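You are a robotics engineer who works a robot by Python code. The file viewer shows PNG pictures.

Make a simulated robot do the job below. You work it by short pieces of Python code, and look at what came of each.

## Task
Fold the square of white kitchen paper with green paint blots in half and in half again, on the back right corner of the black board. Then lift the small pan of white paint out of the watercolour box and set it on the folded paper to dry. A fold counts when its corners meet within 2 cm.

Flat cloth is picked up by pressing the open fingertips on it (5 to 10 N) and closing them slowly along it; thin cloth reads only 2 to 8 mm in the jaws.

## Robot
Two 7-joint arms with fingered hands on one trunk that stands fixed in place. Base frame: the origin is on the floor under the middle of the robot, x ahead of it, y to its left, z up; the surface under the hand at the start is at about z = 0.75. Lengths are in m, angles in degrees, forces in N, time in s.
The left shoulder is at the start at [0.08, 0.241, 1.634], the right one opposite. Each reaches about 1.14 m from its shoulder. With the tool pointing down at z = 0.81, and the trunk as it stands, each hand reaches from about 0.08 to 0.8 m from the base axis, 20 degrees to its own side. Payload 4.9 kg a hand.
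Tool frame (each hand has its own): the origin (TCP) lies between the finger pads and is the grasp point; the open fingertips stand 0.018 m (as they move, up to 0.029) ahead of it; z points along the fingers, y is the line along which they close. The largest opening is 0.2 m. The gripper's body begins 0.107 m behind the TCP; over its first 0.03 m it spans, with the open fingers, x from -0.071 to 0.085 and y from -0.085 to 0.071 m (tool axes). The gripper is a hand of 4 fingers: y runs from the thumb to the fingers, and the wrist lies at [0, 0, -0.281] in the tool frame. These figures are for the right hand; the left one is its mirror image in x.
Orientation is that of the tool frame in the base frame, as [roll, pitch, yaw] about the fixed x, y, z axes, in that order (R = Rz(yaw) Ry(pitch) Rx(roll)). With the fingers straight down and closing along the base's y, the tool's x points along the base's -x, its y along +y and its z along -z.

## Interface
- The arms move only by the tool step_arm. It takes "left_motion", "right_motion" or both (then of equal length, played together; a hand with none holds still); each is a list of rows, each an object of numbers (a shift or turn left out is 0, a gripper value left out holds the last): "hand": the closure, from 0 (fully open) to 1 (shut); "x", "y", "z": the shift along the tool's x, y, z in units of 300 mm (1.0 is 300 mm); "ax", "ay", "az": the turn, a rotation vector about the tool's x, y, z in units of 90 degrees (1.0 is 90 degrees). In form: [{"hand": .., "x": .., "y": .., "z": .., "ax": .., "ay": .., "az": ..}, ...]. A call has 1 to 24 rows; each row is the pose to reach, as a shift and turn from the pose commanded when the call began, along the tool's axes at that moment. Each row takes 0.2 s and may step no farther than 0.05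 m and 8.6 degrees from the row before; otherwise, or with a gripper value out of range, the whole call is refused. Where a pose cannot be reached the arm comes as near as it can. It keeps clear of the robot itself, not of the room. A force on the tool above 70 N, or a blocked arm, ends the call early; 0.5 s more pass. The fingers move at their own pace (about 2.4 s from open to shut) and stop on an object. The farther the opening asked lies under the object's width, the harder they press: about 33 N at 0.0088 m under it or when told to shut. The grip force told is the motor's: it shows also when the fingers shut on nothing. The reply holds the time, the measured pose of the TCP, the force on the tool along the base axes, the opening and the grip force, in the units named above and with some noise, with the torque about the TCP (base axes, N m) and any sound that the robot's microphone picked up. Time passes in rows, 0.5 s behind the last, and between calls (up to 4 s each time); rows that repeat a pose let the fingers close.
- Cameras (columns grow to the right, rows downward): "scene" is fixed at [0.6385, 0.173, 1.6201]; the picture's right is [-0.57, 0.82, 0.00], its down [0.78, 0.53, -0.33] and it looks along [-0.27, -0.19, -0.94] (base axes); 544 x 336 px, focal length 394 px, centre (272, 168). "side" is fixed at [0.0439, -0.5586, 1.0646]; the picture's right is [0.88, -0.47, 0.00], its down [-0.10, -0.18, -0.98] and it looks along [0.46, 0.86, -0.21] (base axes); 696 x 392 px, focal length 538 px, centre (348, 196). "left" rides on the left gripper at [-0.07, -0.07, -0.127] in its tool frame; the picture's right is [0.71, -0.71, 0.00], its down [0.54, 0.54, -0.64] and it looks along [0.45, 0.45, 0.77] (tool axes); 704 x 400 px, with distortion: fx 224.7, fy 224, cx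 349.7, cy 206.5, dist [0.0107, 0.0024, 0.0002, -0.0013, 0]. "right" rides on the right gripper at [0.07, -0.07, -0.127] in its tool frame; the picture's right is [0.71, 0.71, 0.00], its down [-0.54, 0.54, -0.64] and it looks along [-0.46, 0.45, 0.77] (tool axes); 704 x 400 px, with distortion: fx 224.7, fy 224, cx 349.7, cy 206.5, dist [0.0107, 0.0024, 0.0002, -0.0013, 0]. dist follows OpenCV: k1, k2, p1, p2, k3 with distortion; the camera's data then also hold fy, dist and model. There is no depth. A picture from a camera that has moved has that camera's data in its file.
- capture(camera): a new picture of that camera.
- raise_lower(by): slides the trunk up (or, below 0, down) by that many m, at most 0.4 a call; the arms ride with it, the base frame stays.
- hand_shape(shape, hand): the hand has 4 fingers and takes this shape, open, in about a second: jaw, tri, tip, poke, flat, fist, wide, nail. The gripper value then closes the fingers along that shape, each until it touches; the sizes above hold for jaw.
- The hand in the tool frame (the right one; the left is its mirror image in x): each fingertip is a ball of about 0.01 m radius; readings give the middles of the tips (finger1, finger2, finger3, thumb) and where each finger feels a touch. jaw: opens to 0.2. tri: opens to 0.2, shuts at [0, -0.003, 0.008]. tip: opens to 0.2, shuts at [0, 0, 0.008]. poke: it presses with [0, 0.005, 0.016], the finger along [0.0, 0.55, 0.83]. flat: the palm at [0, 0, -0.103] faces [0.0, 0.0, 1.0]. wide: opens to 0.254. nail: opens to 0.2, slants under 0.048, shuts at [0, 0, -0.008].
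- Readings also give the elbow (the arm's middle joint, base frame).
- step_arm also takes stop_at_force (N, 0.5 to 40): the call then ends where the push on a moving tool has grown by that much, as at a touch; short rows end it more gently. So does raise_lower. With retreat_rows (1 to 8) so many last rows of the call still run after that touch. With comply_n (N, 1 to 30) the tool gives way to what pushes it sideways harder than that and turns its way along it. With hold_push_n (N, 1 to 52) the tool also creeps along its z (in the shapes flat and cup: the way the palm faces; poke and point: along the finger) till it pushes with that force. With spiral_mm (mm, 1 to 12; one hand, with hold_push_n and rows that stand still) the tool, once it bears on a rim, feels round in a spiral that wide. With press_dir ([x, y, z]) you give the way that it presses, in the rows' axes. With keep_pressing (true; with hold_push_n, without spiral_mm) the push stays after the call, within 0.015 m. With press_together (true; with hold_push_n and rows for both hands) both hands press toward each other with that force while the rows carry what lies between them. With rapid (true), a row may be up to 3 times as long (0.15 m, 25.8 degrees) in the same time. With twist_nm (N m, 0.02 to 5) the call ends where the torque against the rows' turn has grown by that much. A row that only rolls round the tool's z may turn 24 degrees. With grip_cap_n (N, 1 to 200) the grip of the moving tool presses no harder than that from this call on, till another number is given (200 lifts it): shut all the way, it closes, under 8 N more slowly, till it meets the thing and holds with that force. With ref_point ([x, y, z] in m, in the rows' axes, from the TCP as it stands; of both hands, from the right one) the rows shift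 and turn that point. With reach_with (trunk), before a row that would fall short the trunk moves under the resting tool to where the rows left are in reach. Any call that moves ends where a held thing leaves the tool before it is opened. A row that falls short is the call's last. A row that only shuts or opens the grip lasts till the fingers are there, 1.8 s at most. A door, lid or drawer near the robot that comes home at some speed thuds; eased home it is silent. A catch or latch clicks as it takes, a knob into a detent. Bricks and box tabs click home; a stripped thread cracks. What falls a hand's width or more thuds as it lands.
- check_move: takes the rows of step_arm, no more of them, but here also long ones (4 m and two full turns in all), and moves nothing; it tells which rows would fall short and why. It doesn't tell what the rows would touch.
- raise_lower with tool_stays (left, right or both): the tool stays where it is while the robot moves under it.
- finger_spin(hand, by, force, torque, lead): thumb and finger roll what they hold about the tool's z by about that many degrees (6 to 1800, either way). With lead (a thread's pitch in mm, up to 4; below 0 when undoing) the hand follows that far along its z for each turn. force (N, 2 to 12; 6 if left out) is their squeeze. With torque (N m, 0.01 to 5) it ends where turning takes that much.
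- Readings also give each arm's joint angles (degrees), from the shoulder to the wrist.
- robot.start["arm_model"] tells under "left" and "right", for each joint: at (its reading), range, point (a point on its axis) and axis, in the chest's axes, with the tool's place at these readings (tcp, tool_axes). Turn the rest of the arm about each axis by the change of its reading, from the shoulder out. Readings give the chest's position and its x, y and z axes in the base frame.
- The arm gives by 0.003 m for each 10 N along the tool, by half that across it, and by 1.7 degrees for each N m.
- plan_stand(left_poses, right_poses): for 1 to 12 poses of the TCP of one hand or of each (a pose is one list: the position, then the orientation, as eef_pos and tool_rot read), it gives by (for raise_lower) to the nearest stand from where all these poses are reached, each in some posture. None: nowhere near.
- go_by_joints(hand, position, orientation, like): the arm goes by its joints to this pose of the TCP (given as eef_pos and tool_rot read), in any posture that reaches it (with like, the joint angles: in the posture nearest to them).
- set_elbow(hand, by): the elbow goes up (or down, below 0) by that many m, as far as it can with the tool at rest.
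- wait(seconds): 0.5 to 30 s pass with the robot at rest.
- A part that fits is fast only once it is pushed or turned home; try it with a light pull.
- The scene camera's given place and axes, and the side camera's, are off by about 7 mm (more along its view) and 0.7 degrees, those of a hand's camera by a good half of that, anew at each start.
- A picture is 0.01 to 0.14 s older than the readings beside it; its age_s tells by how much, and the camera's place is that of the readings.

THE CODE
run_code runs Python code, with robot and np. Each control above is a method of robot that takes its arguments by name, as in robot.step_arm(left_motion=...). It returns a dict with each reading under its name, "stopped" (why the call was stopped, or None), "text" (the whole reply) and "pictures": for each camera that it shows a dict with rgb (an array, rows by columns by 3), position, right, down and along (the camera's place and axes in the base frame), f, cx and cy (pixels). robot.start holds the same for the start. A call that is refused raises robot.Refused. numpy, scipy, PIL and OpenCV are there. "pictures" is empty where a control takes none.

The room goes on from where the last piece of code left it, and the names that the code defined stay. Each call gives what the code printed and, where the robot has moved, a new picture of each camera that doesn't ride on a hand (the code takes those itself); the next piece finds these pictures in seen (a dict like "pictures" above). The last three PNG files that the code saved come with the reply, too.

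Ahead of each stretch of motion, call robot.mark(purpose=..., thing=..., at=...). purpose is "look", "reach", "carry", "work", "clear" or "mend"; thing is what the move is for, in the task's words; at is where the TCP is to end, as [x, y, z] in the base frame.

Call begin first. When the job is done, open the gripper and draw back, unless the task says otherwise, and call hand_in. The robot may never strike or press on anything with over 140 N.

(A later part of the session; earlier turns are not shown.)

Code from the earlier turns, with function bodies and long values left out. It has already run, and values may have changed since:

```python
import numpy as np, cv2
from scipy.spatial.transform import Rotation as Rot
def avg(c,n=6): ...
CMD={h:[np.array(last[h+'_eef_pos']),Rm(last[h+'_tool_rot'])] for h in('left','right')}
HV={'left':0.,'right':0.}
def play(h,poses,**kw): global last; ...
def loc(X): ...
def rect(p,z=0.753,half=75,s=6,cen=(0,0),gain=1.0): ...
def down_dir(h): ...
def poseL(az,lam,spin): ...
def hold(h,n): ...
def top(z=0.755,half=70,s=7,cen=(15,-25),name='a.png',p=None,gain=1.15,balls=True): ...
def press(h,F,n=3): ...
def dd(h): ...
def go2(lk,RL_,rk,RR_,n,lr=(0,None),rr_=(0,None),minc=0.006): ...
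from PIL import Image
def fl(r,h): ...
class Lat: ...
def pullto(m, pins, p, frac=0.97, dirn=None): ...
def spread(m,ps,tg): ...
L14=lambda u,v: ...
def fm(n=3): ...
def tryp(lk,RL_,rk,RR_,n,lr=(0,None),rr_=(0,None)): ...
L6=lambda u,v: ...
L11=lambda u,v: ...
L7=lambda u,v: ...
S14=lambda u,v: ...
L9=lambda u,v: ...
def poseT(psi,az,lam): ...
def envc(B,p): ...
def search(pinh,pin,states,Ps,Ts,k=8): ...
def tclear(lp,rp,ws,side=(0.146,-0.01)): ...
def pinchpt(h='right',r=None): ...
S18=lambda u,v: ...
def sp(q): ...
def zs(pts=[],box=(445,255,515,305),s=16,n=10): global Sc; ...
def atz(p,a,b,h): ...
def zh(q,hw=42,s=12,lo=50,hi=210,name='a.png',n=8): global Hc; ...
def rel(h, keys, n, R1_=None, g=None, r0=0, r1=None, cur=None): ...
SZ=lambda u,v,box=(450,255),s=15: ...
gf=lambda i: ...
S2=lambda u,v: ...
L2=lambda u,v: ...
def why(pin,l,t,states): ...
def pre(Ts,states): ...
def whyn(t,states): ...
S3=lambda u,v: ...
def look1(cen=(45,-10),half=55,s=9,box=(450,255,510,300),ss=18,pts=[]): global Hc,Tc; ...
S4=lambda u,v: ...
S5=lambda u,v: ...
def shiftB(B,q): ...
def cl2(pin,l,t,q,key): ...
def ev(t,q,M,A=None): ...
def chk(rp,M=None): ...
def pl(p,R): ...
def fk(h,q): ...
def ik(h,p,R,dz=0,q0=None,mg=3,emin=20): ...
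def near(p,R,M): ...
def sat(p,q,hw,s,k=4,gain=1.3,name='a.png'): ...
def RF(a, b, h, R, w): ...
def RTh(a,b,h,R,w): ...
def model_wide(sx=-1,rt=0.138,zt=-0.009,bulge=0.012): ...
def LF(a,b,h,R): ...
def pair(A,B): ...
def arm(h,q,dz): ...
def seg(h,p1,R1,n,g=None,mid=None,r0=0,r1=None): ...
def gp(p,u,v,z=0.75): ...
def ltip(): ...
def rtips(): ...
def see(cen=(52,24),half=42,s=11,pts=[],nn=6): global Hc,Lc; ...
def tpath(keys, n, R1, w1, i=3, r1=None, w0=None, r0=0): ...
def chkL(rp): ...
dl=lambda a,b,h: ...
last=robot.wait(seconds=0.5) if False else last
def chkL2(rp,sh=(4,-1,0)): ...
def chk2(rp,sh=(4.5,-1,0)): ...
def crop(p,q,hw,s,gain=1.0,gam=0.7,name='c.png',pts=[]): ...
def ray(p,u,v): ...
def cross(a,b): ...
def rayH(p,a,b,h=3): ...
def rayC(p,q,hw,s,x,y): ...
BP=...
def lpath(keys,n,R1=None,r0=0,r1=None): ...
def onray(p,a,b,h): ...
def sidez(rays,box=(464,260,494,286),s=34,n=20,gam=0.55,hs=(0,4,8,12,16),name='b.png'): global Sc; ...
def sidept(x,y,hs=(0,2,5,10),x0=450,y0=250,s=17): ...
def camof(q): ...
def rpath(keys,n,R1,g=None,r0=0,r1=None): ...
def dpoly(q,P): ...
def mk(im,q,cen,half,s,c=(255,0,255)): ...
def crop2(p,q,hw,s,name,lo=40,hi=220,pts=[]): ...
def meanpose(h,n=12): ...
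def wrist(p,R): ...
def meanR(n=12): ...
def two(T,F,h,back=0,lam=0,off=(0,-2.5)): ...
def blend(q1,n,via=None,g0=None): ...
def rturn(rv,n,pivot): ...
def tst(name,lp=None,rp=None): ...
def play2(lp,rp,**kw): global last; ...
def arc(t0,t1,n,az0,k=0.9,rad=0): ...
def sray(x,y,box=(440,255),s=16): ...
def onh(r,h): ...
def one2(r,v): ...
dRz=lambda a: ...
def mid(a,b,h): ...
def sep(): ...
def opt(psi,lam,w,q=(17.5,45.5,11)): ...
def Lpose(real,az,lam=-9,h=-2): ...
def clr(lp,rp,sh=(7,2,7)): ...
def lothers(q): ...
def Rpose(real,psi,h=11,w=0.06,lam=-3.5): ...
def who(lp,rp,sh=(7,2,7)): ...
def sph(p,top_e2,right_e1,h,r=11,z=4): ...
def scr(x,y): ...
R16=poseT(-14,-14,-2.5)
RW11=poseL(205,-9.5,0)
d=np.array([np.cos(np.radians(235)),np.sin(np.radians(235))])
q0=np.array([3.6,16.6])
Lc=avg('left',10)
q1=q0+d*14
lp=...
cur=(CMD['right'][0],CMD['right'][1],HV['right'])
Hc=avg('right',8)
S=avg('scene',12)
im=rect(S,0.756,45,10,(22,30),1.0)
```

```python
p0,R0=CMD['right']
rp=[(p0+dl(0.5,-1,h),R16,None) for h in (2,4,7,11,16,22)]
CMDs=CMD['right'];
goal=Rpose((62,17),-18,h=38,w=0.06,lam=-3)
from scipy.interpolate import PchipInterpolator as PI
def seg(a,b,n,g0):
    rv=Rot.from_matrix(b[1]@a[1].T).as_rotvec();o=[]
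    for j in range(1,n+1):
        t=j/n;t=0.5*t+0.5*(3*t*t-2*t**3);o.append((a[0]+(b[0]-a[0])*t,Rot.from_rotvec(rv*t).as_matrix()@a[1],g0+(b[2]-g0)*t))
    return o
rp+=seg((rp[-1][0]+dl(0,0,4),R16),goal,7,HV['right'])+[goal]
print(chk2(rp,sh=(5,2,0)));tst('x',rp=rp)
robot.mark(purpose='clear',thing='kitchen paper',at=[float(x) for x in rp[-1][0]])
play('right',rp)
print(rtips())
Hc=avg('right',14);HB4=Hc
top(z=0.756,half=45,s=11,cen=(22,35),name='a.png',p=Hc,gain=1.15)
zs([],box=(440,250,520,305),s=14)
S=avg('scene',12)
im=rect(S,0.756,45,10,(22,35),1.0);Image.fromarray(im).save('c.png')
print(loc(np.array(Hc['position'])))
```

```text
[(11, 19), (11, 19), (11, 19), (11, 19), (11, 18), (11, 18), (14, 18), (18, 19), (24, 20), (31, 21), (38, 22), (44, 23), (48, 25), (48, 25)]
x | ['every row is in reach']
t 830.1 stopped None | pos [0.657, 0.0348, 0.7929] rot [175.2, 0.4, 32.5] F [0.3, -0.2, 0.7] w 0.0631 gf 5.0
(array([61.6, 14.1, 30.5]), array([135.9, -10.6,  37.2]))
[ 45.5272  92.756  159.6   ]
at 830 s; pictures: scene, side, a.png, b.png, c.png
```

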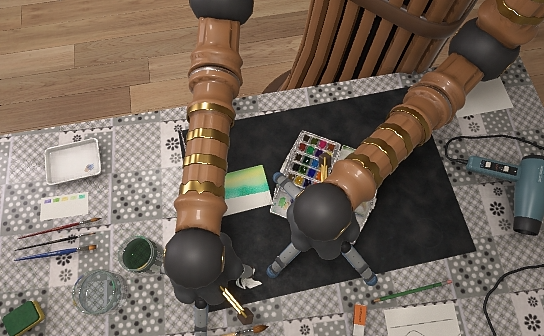

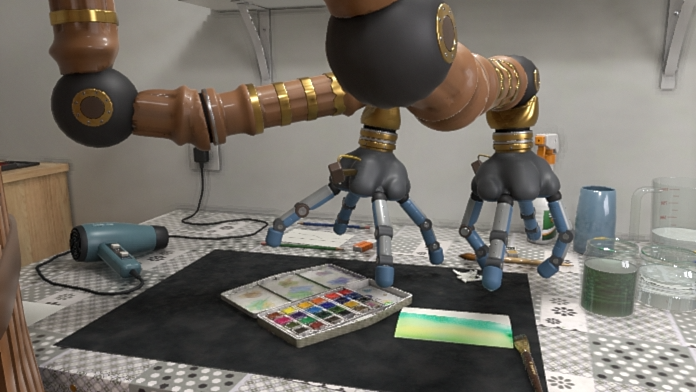

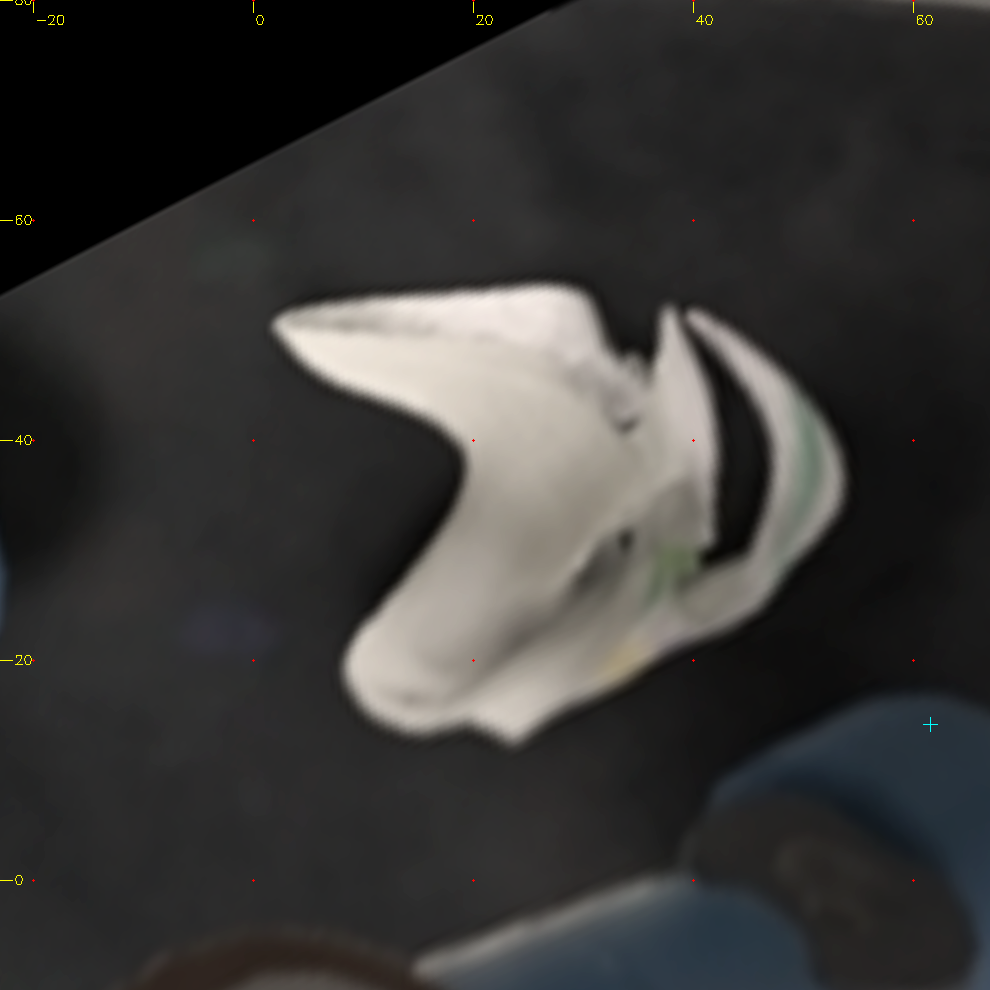

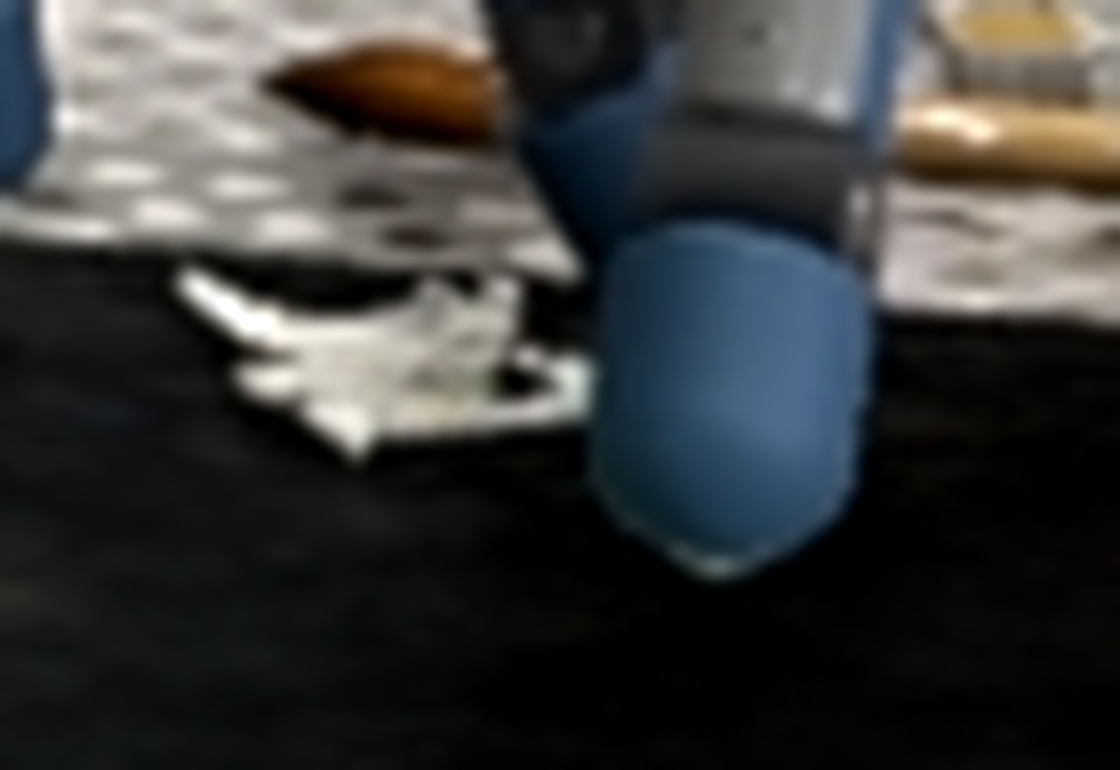

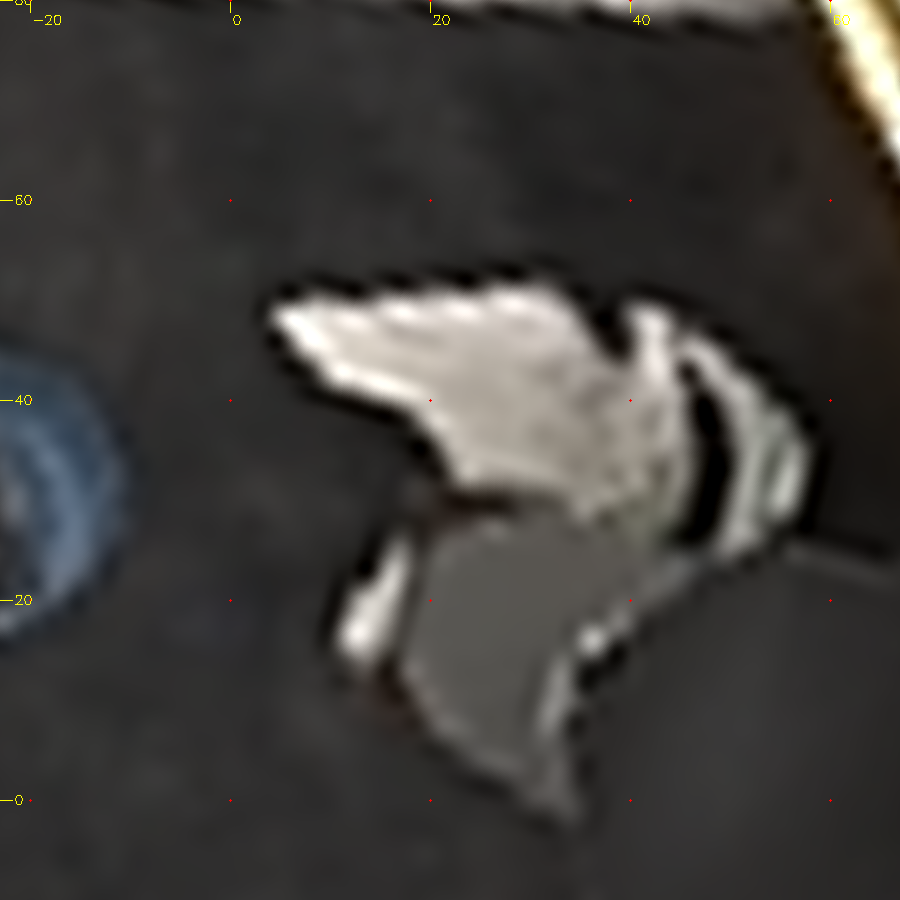

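```python
for w in (0.115,0.13,0.145):
    for psi in (-14,-8):
        b=Rpose((34,46),psi,w=w,lam=-2.5)
        print(w,psi,[clr(Lpose(q,az,lam=-9.5),b) for q,az in (((33,23),200),((42,10),200),((23,17),205),((7,50),205),((7,50),220))],wrist(*b[:2]))
for q,az in (((33,23),200),((42,10),200),((23,17),205),((21,3),205),((7,50),205),((-6,49),205),((7,50),220),((-6,49),220)):
    lp=Lpose(q,az,lam=-9.5,h=8);print(q,az,wrist(*lp[:2]),[(x.tolist(),round(dpoly(x,BP))) for x in lothers(lp)][0])
```

```text
0.115 -14 [(0, 31), (13, 31), (9, 31), (-10, 31), (-11, 31)] [ 86.  30. 303.]
0.115 -8 [(0, 43), (13, 43), (8, 43), (-11, 43), (-11, 43)] [ 87.  36. 303.]
0.13 -14 [(0, 21), (13, 21), (9, 21), (-10, 21), (-11, 21)] [ 94.  29. 303.]
0.13 -8 [(0, 36), (13, 36), (8, 36), (-11, 36), (-11, 36)] [ 95.  35. 303.]
0.145 -14 [(0, 15), (13, 15), (9, 15), (-10, 15), (-11, 15)] [101.  27. 304.]
0.145 -8 [(0, 32), (13, 32), (8, 32), (-11, 32), (-11, 32)] [102.  34. 304.]
(33, 23) 200 [-58. -12. 299.] ([-54.0, -157.0, 31.0], 39)
(42, 10) 200 [-49. -25. 299.] ([-45.0, -170.0, 31.0], 54)
(23, 17) 205 [-65. -26. 299.] ([-48.0, -170.0, 31.0], 52)
(21, 3) 205 [-67. -40. 299.] ([-50.0, -184.0, 31.0], 59)
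(7, 50) 205 [-81.   7. 299.] ([-64.0, -137.0, 31.0], 19)
(-6, 49) 205 [-94.   6. 299.] ([-77.0, -138.0, 31.0], 10)
(7, 50) 220 [-69. -12. 299.] ([-15.0, -147.0, 31.0], 64)
(-6, 49) 220 [-82. -13. 299.] ([-28.0, -148.0, 31.0], 54)
at 830 s; pictures: none, as the robot has not moved
```

```python
for th in ((34,46),(37,43)):
  for psi in (-45,-35,-25,0,10,20):
    for w in (0.08,0.12):
        b=Rpose(th,psi,w=w,lam=-2.5)
        print(th,psi,w,[clr(Lpose(q,az,lam=-9.5),b)[0] for q,az in (((33,21),205),((42,10),200),((23,17),205),((7,50),200),((7,50),220))],'jar',clr(Lpose((7,50),200),b)[1])
```

```text
(34, 46) -45 0.08 [-2, -6, 9, -4, -4] jar 50
(34, 46) -45 0.12 [3, 3, 9, -4, -4] jar 23
(34, 46) -35 0.08 [3, -1, 9, -6, -6] jar 45
(34, 46) -35 0.12 [3, 11, 9, -6, -6] jar 10
(34, 46) -25 0.08 [3, 4, 9, -9, -9] jar 44
(34, 46) -25 0.12 [3, 13, 9, -9, -9] jar 10
(34, 46) 0 0.08 [2, 14, 7, -11, -11] jar 75
(34, 46) 0 0.12 [2, 14, 7, -11, -11] jar 60
(34, 46) 10 0.08 [1, 14, 4, -9, -10] jar 61
(34, 46) 10 0.12 [1, 14, 4, -9, -10] jar 41
(34, 46) 20 0.08 [0, 13, 1, -7, -8] jar 37
(34, 46) 20 0.12 [0, 13, 1, -7, -8] jar 18
(37, 43) -45 0.08 [0, -5, 8, -2, -2] jar 47
(37, 43) -45 0.12 [0, 5, 8, -2, -2] jar 20
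(37, 43) -35 0.08 [0, 1, 8, -5, -5] jar 41
(37, 43) -35 0.12 [0, 10, 8, -5, -5] jar 6
(37, 43) -25 0.08 [0, 6, 8, -6, -7] jar 40
(37, 43) -25 0.12 [0, 10, 8, -6, -7] jar 6
(37, 43) 0 0.08 [0, 10, 4, -7, -8] jar 71
(37, 43) 0 0.12 [0, 10, 4, -7, -8] jar 56
(37, 43) 10 0.08 [-2, 10, 1, -6, -7] jar 59
(37, 43) 10 0.12 [-2, 10, 1, -6, -7] jar 39
(37, 43) 20 0.08 [-4, 9, -2, -3, -4] jar 35
(37, 43) 20 0.12 [-4, 9, -2, -3, -4] jar 16
at 830 s; pictures: none, as the robot has not moved
```

```python
th=(35,45)
for psi in (-48,-53,-58):
    for w in (0.115,0.13,0.145):
        b=Rpose(th,psi,w=w,lam=-2.5)
        print(psi,w,[clr(Lpose(q,az,lam=-9.5),b)[0] for q,az in (((33,21),195),((42,10),190),((42,10),200),((23,17),200),((21,3),200),((7,50),205))],'jar',clr(Lpose((7,50),200),b)[1],wrist(*b[:2]))
b=Rpose(th,-50,w=0.13,lam=-2.5)
for q,az in (((42,10),195),((21,3),200),((7,50),210)):
    lp=Lpose(q,az,lam=-9.5,h=8);tst(str(q),[lp],[b]);print([(x.tolist(),round(dpoly(x,BP))) for x in lothers(lp)][0])
print([np.round(loc(b[0]+b[1]@np.array(o)),0) for o in ([0.146,0,-0.012],[0,0.075,0.008],[-0.146,0,-0.012])])
```

```text
-48 0.115 [1, 1, 0, 9, 22, -2] jar 31 [ 71.   2. 303.]
-48 0.13 [1, 6, 4, 9, 22, -2] jar 23 [ 76.  -3. 303.]
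-48 0.145 [1, 11, 8, 9, 22, -2] jar 16 [ 81.  -9. 304.]
-53 0.115 [1, -2, -4, 9, 18, -1] jar 42 [ 68.  -1. 303.]
-53 0.13 [1, 2, -1, 9, 21, -1] jar 35 [ 72.  -7. 303.]
-53 0.145 [1, 6, 3, 9, 22, -1] jar 30 [ 77. -13. 304.]
-58 0.115 [1, -6, -9, 9, 13, 1] jar 53 [ 64.  -3. 303.]
-58 0.13 [1, -3, -6, 9, 16, 1] jar 48 [ 68. -10. 303.]
-58 0.145 [1, 2, -2, 9, 19, 1] jar 45 [ 72. -16. 304.]
(42, 10) | ['every row is in reach']
([-60.0, -163.0, 31.0], 38)
(21, 3) | ['every row is in reach']
([-66.0, -177.0, 31.0], 42)
(7, 50) | ['every row is in reach']
([-48.0, -142.0, 31.0], 35)
[array([194.,  80.,  35.]), array([131., -72.,  18.]), array([ -30., -107.,   35.])]
at 830 s; pictures: scene, side
```

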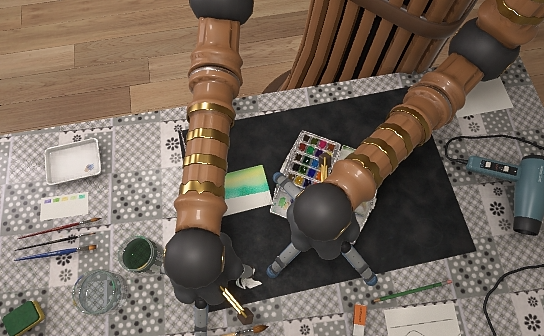

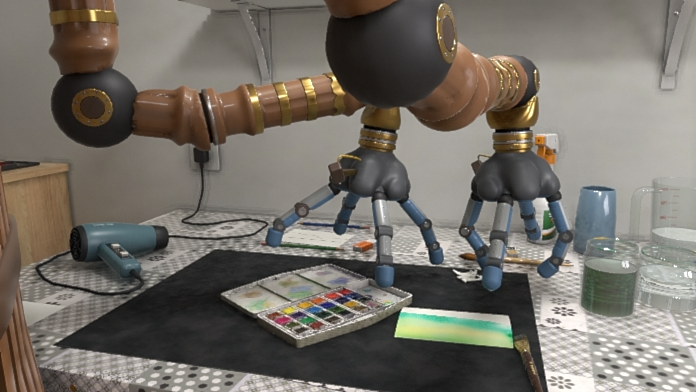

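```python
R17=poseT(-50,-50,-3.0)
goal=Rpose((35,45),-50,h=23,w=0.135,lam=-3.0)
p0,R0=CMD['right']
rp=tpath([(4,(46,33,35)),(7,(35.5,42,28)),(9,(35,42.3,23))],10,R17,0.135,r0=0,r1=8,w0=0.06)
print(chk2(rp,sh=(5,2,0)));tst('x',rp=rp)
robot.mark(purpose='reach',thing='kitchen paper',at=[float(x) for x in rp[-1][0]+dl(0,0,-12)])
play('right',rp)
print(rtips())
Hc=avg('right',8)
top(z=0.756,half=45,s=11,cen=(22,35),name='a.png',p=Hc,gain=1.15)
zs([],box=(440,250,520,305),s=14)
print(loc(np.array(Hc['position'])))
```

```text
[(44, 24), (40, 22), (37, 18), (34, 15), (32, 13), (29, 16), (28, 21), (28, 24), (28, 24), (28, 24)]
x | ['every row is in reach']
t 832.3 stopped None | pos [0.6341, 0.029, 0.7862] rot [175.1, -0.6, 0.4] F [-0.1, -1.3, 1.2] w 0.1342 gf 0.1
(array([36.5, 41.9, 19.8]), array([134.8, -76.6,  33. ]))
[ 85.3049  87.5958 154.4   ]
at 832 s; pictures: scene, side, a.png, b.png
```

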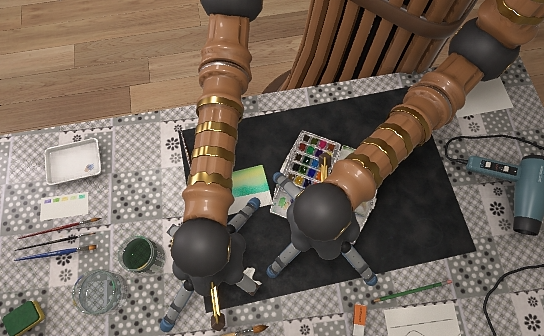

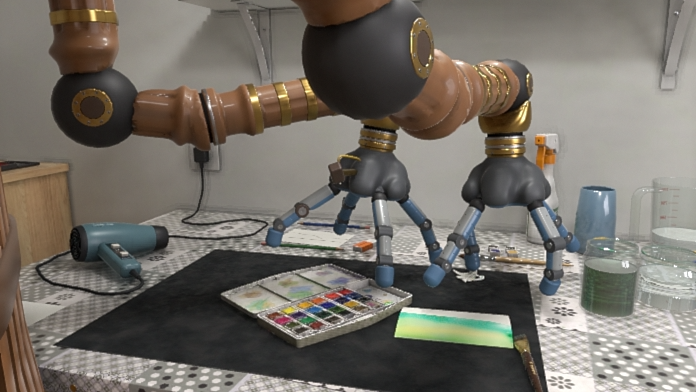

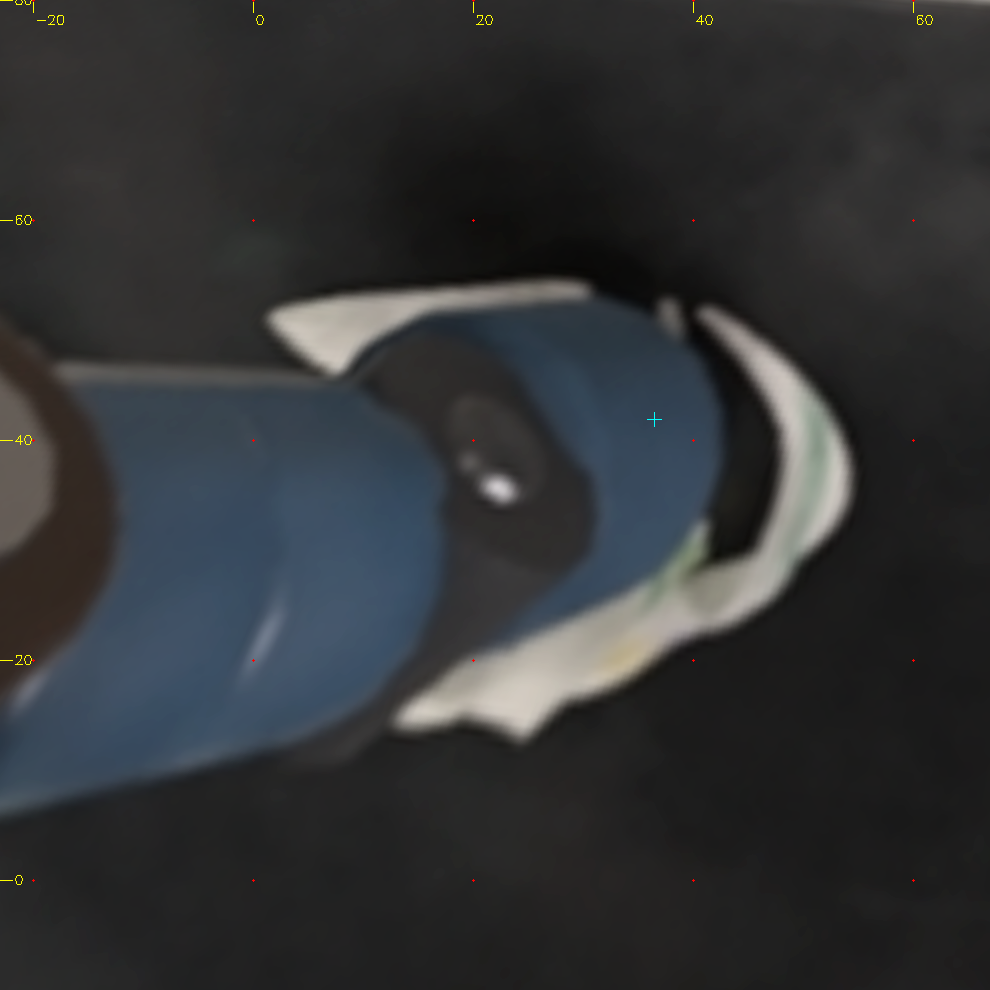

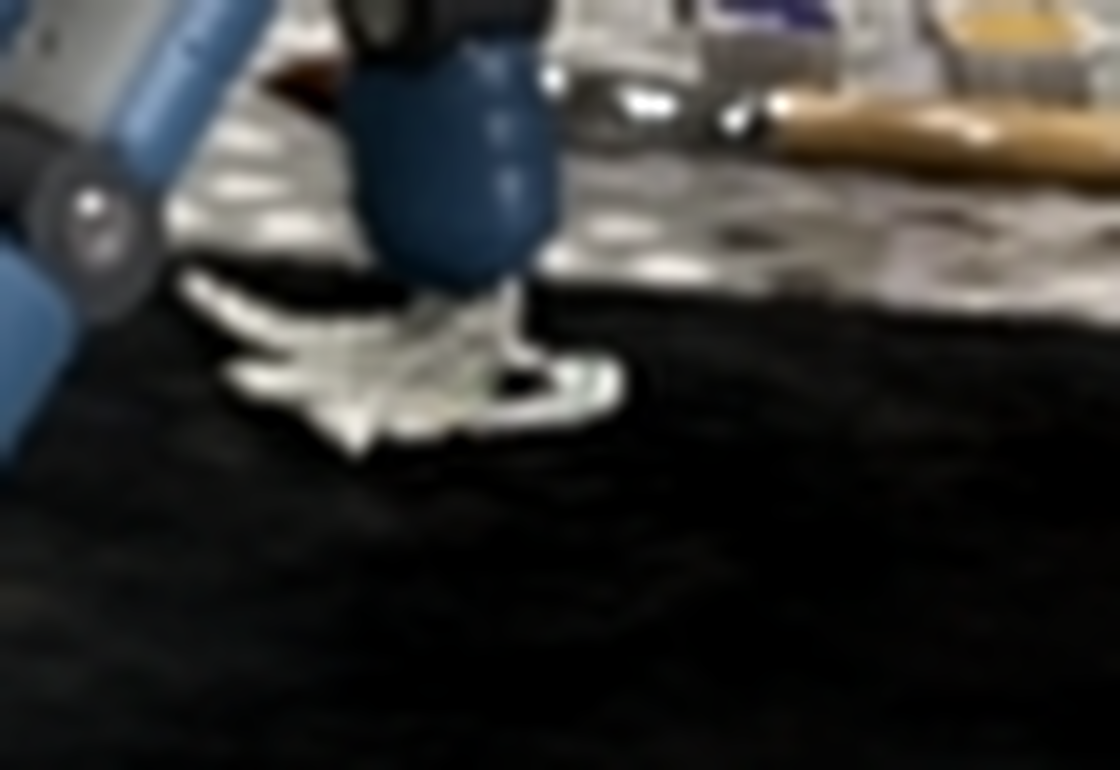

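```python
p0,R0=CMD['right']
RW12=poseL(208,-9.5,0)
rp=[(p0+dl(-0.3*k/5,0,-h),R0,None) for k,h in enumerate((2,4,6,8,9,9),0)]
lp=lpath([(6,(-14,44,29))],6,RW12)
print([clr(a,(b[0],b[1],HV['right']),sh=(5,2,0))[0] for a,b in zip(lp,rp)])
robot.mark(purpose='work',thing='kitchen paper',at=[float(x) for x in rp[-1][0]])
play2(lp,rp)
play('right',hold('right',6),hold_push_n=14,press_dir=down_dir('right'),keep_pressing=True)
print(rtips(),ltip())
Hc=avg('right',8)
top(z=0.756,half=45,s=11,cen=(22,35),name='a.png',p=Hc,gain=1.15)
zs([],box=(440,250,520,305),s=14)
print(loc(np.array(Hc['position'])))
```

```text
[27, 24, 21, 19, 16, 13]
t 833.8 stopped None | pos [0.4621, 0.166, 0.7929] rot [-169.8, -0.1, 78.7] F [0.5, 0.0, 0.8] w 0.2531 gf 0.0
t 833.8 stopped None | pos [0.6347, 0.0296, 0.7777] rot [175.1, -0.6, 0.4] F [-0.4, 0.3, 0.2] w 0.1343 gf 0.1
t 835.2 stopped None | pos [0.6345, 0.03, 0.7751] rot [177.0, -0.8, 0.6] F [-2.8, -2.1, 13.4] w 0.1335 gf 0.0
(array([36.1, 41.8, 11.3]), array([134.7, -75.3,  19.4])) [-14.4  43.5  26.7]
[ 88.9927  86.0924 145.9   ]
at 835 s; pictures: scene, side, a.png, b.png
```

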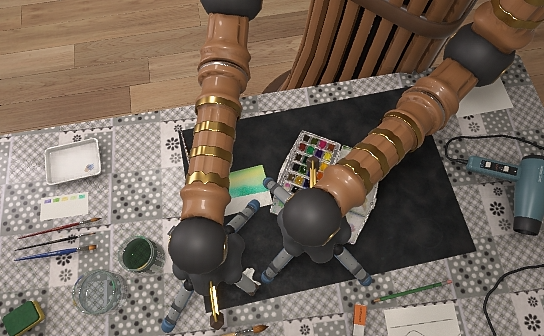

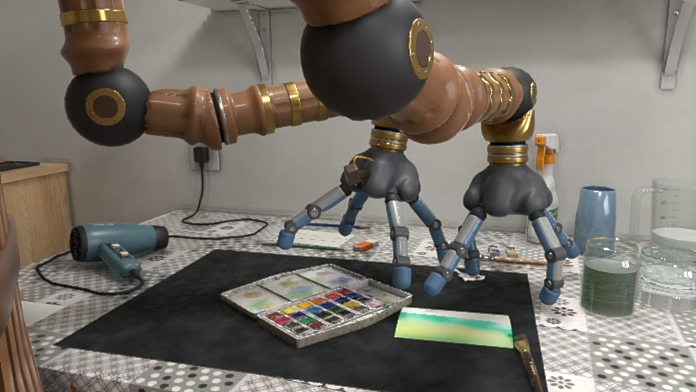

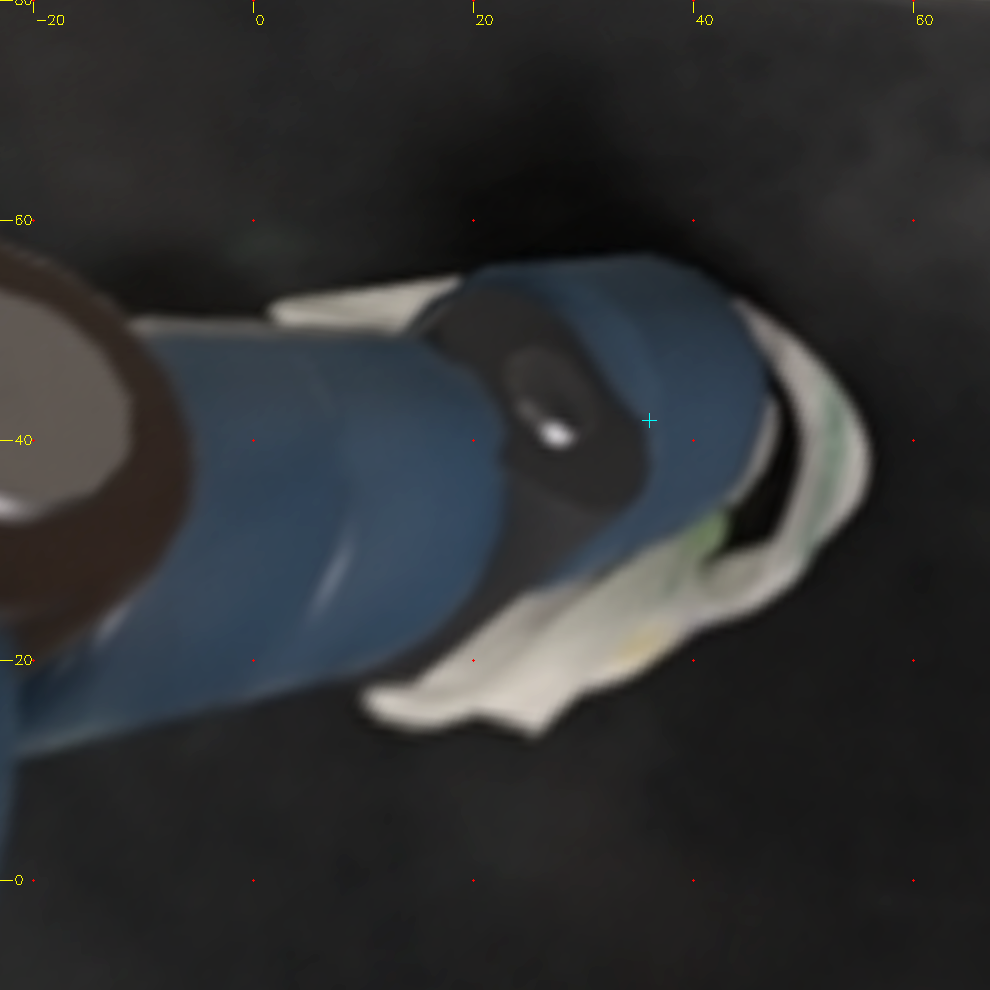

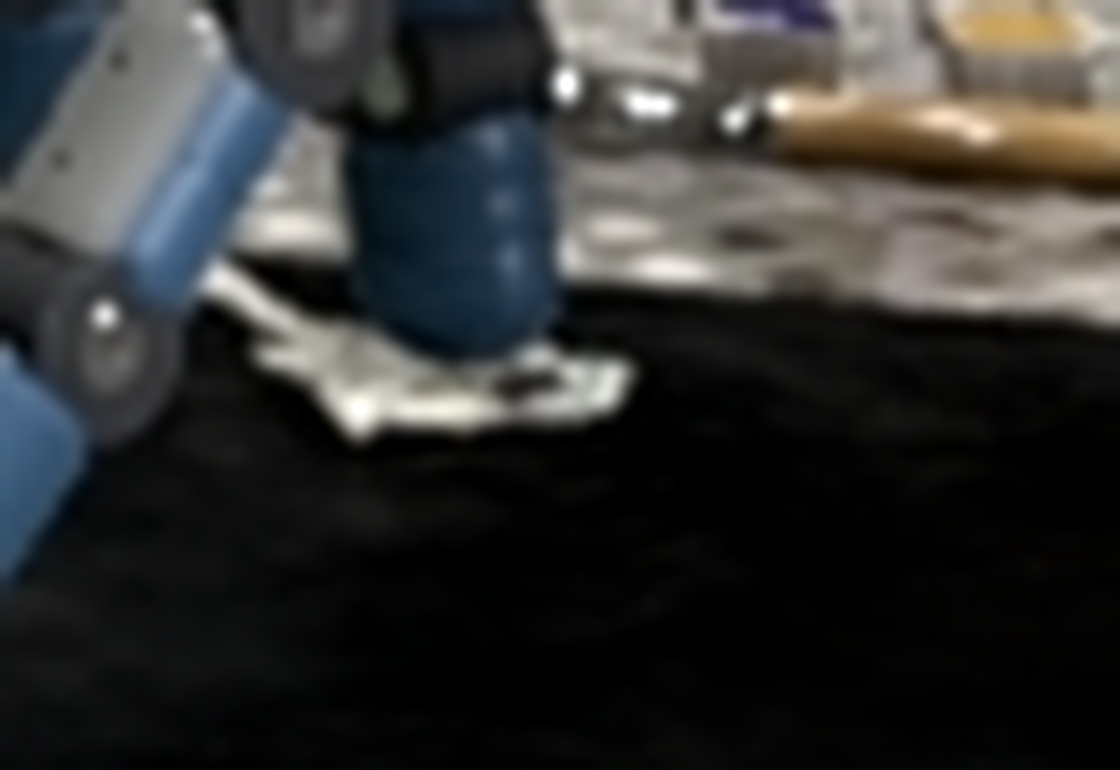

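```python
lp=lpath([(3,(1.5,47.3,27)),(4,(3,47.7,23)),(7,(0.8,48.2,11)),(10,(-2.5,47,-2.5)),(18,(-16,45.5,-3.5))],19,RW12)
cur=(CMD['right'][0],CMD['right'][1],HV['right'])
print([clr(a,cur,sh=(5,0,0 if i<7 else 7))[0] for i,a in enumerate(lp)])
for x in lothers(lp[-1]): print(x,round(dpoly(x,BP)))
robot.mark(purpose='work',thing='kitchen paper',at=[float(x) for x in lp[-1][0]])
play('left',lp[:11])
print(rtips(),ltip(),last['right_ft_force'])
Hc=avg('right',6)
top(z=0.756,half=45,s=11,cen=(15,35),name='a.png',p=Hc,gain=1.15)
Lc=avg('left',6)
top(z=0.754,half=45,s=10,cen=(15,35),name='c.png',p=Lc,gain=1.3)
zs([],box=(435,250,515,305),s=14)
```

```text
[7, 2, -1, -2, -2, -2, -1, 0, 2, 3, 5, 6, 8, 9, 11, 13, 14, 16, 16]
[ -71. -140.   19.] 16
[-16.  45.  -5.] 134
[-200.  103.   19.] 81
[-254.  -81.   45.] -31
t 837.9 stopped None | pos [0.4726, 0.161, 0.7675] rot [-172.5, 0.0, 78.4] F [-2.1, 0.6, 10.2] w 0.2537 gf 0.0
(array([38.1, 43.7,  9.6]), array([136. , -74.8,  17.7])) [ 0.4 47.7  7.8] [-0.2, -1.5, 14.6]
at 838 s; pictures: scene, side, a.png, c.png, b.png
```

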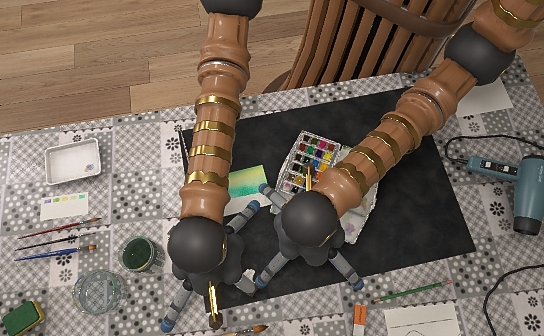

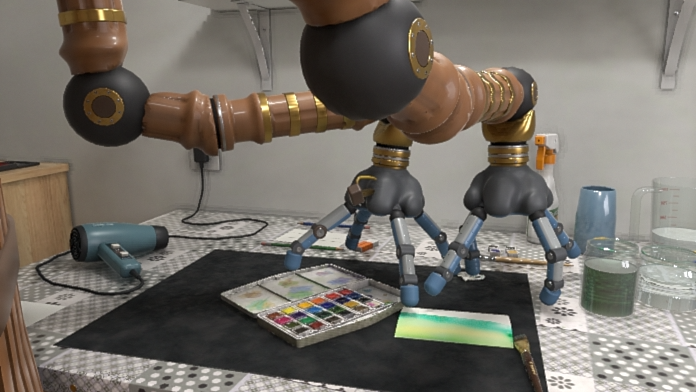

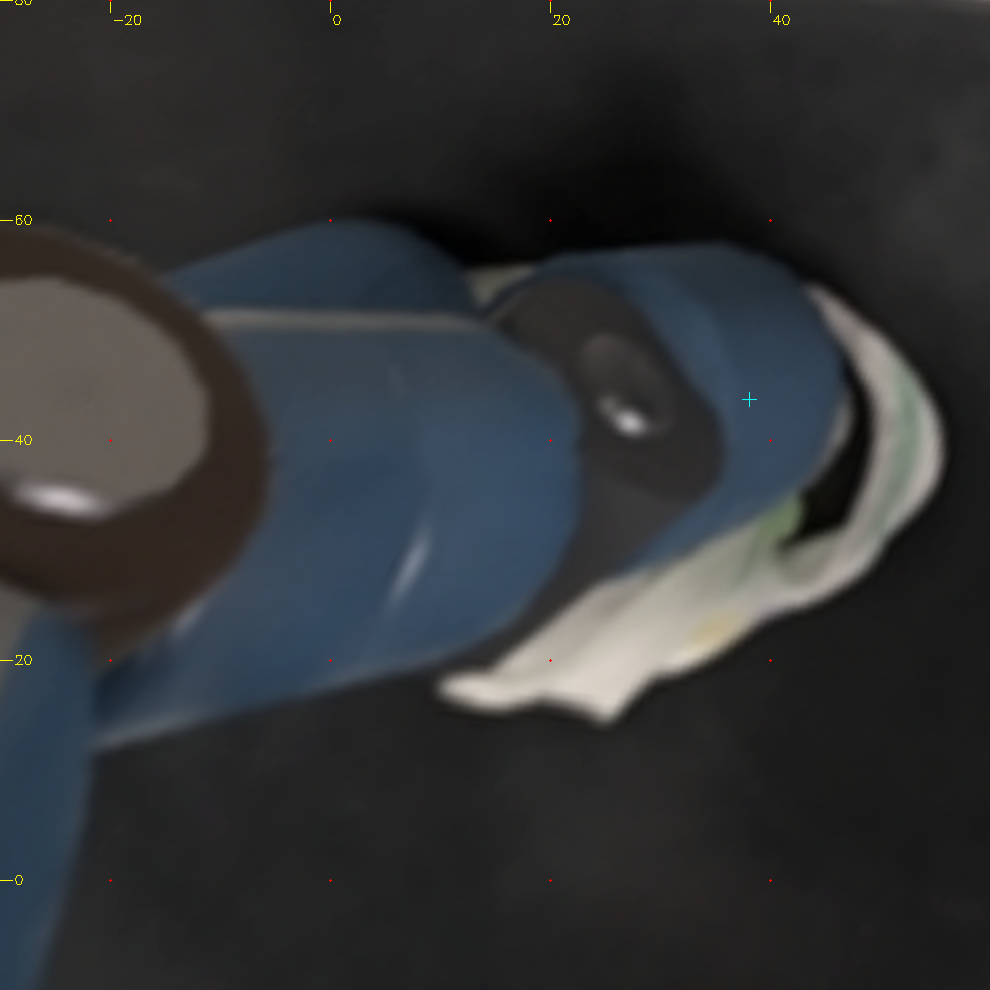

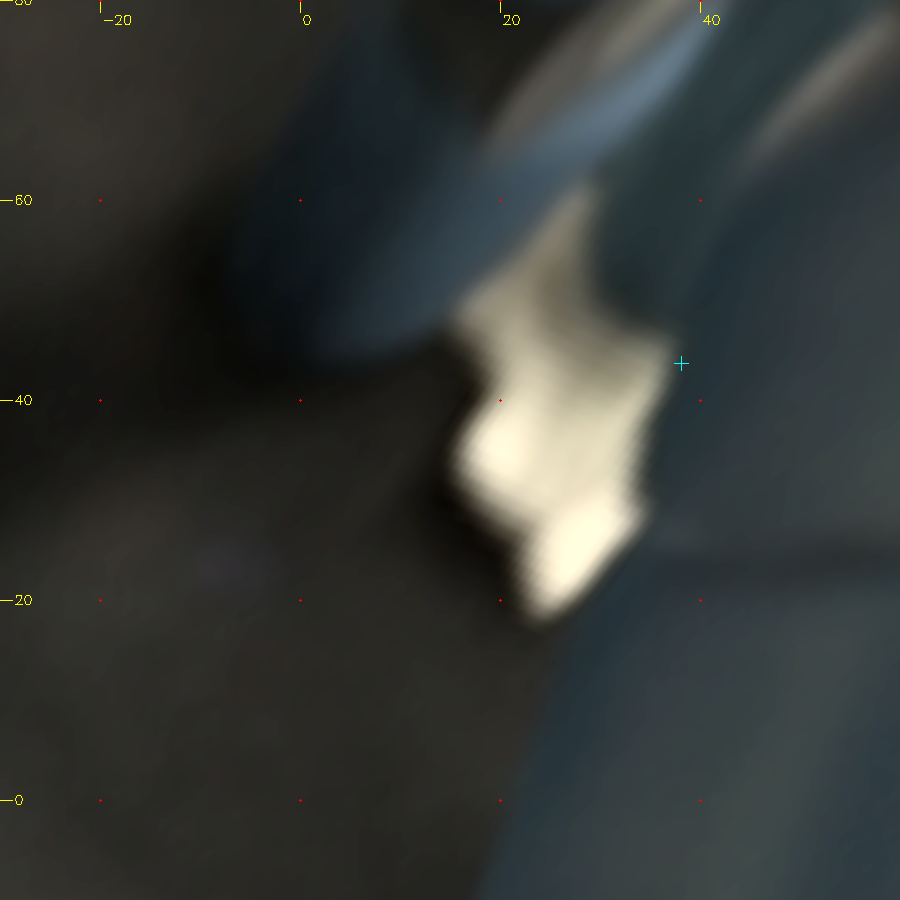

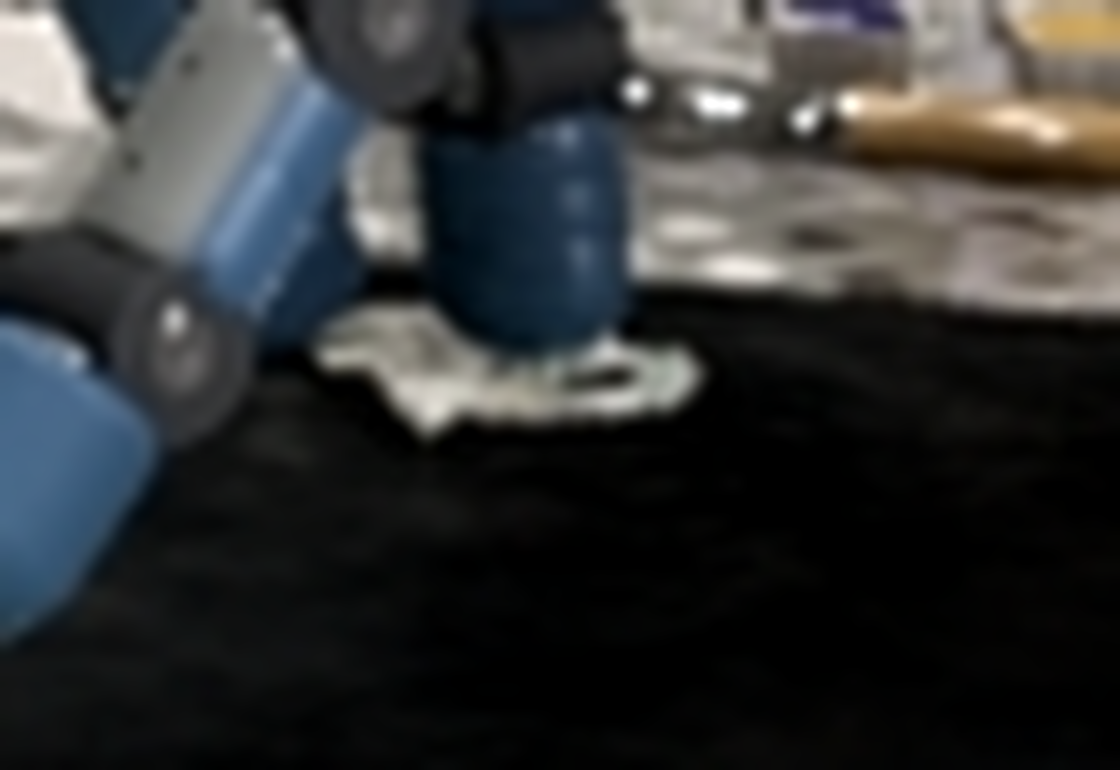

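```python
lp=lpath([(2,(-5,49.5,-3.5)),(8,(-17,50.5,-4)),(9,(-17,50.5,-4))],9,RW12)
play('left',lp)
print(ltip(),last['right_ft_force'])
Hc=avg('right',6)
top(z=0.756,half=45,s=11,cen=(15,35),name='c.png',p=Hc,gain=1.15)
lp=lpath([(2,(-15.5,50.5,4)),(4,(-15,50.5,13)),(6,(-15,49,26)),(9,(-14,28,32)),(12,(-2,8,30))],13,RW12)
print([clr(a,cur,sh=(5,0,0))[0] for i,a in enumerate(lp)])
robot.mark(purpose='reach',thing='kitchen paper',at=[float(x) for x in lp[-1][0]])
play('left',lp)
print(rtips(),ltip(),last['right_ft_force'])
Hc=avg('right',8)
top(z=0.756,half=45,s=11,cen=(15,35),name='a.png',p=Hc,gain=1.15)
zs([],box=(435,250,515,305),s=14)
```

```text
t 840.8 stopped None | pos [0.4684, 0.1714, 0.7672] rot [-172.8, 0.0, 77.6] F [2.8, -4.4, 10.6] w 0.2532 gf 0.1
[-11.2  50.7   6.4] [0.4, 0.9, 13.7]
[16, 15, 14, 14, 14, 14, 16, 19, 22, 24, 27, 29, 29]
t 843.8 stopped None | pos [0.4495, 0.1311, 0.7962] rot [-169.9, -0.2, 78.6] F [0.6, 1.3, 0.1] w 0.2532 gf 0.0
(array([35.6, 46.4,  9.7]), array([134.4, -73.2,  17.5])) [-2.3  8.6 29. ] [-1.1, -0.4, 14.1]
at 844 s; pictures: scene, side, c.png, a.png, b.png
```

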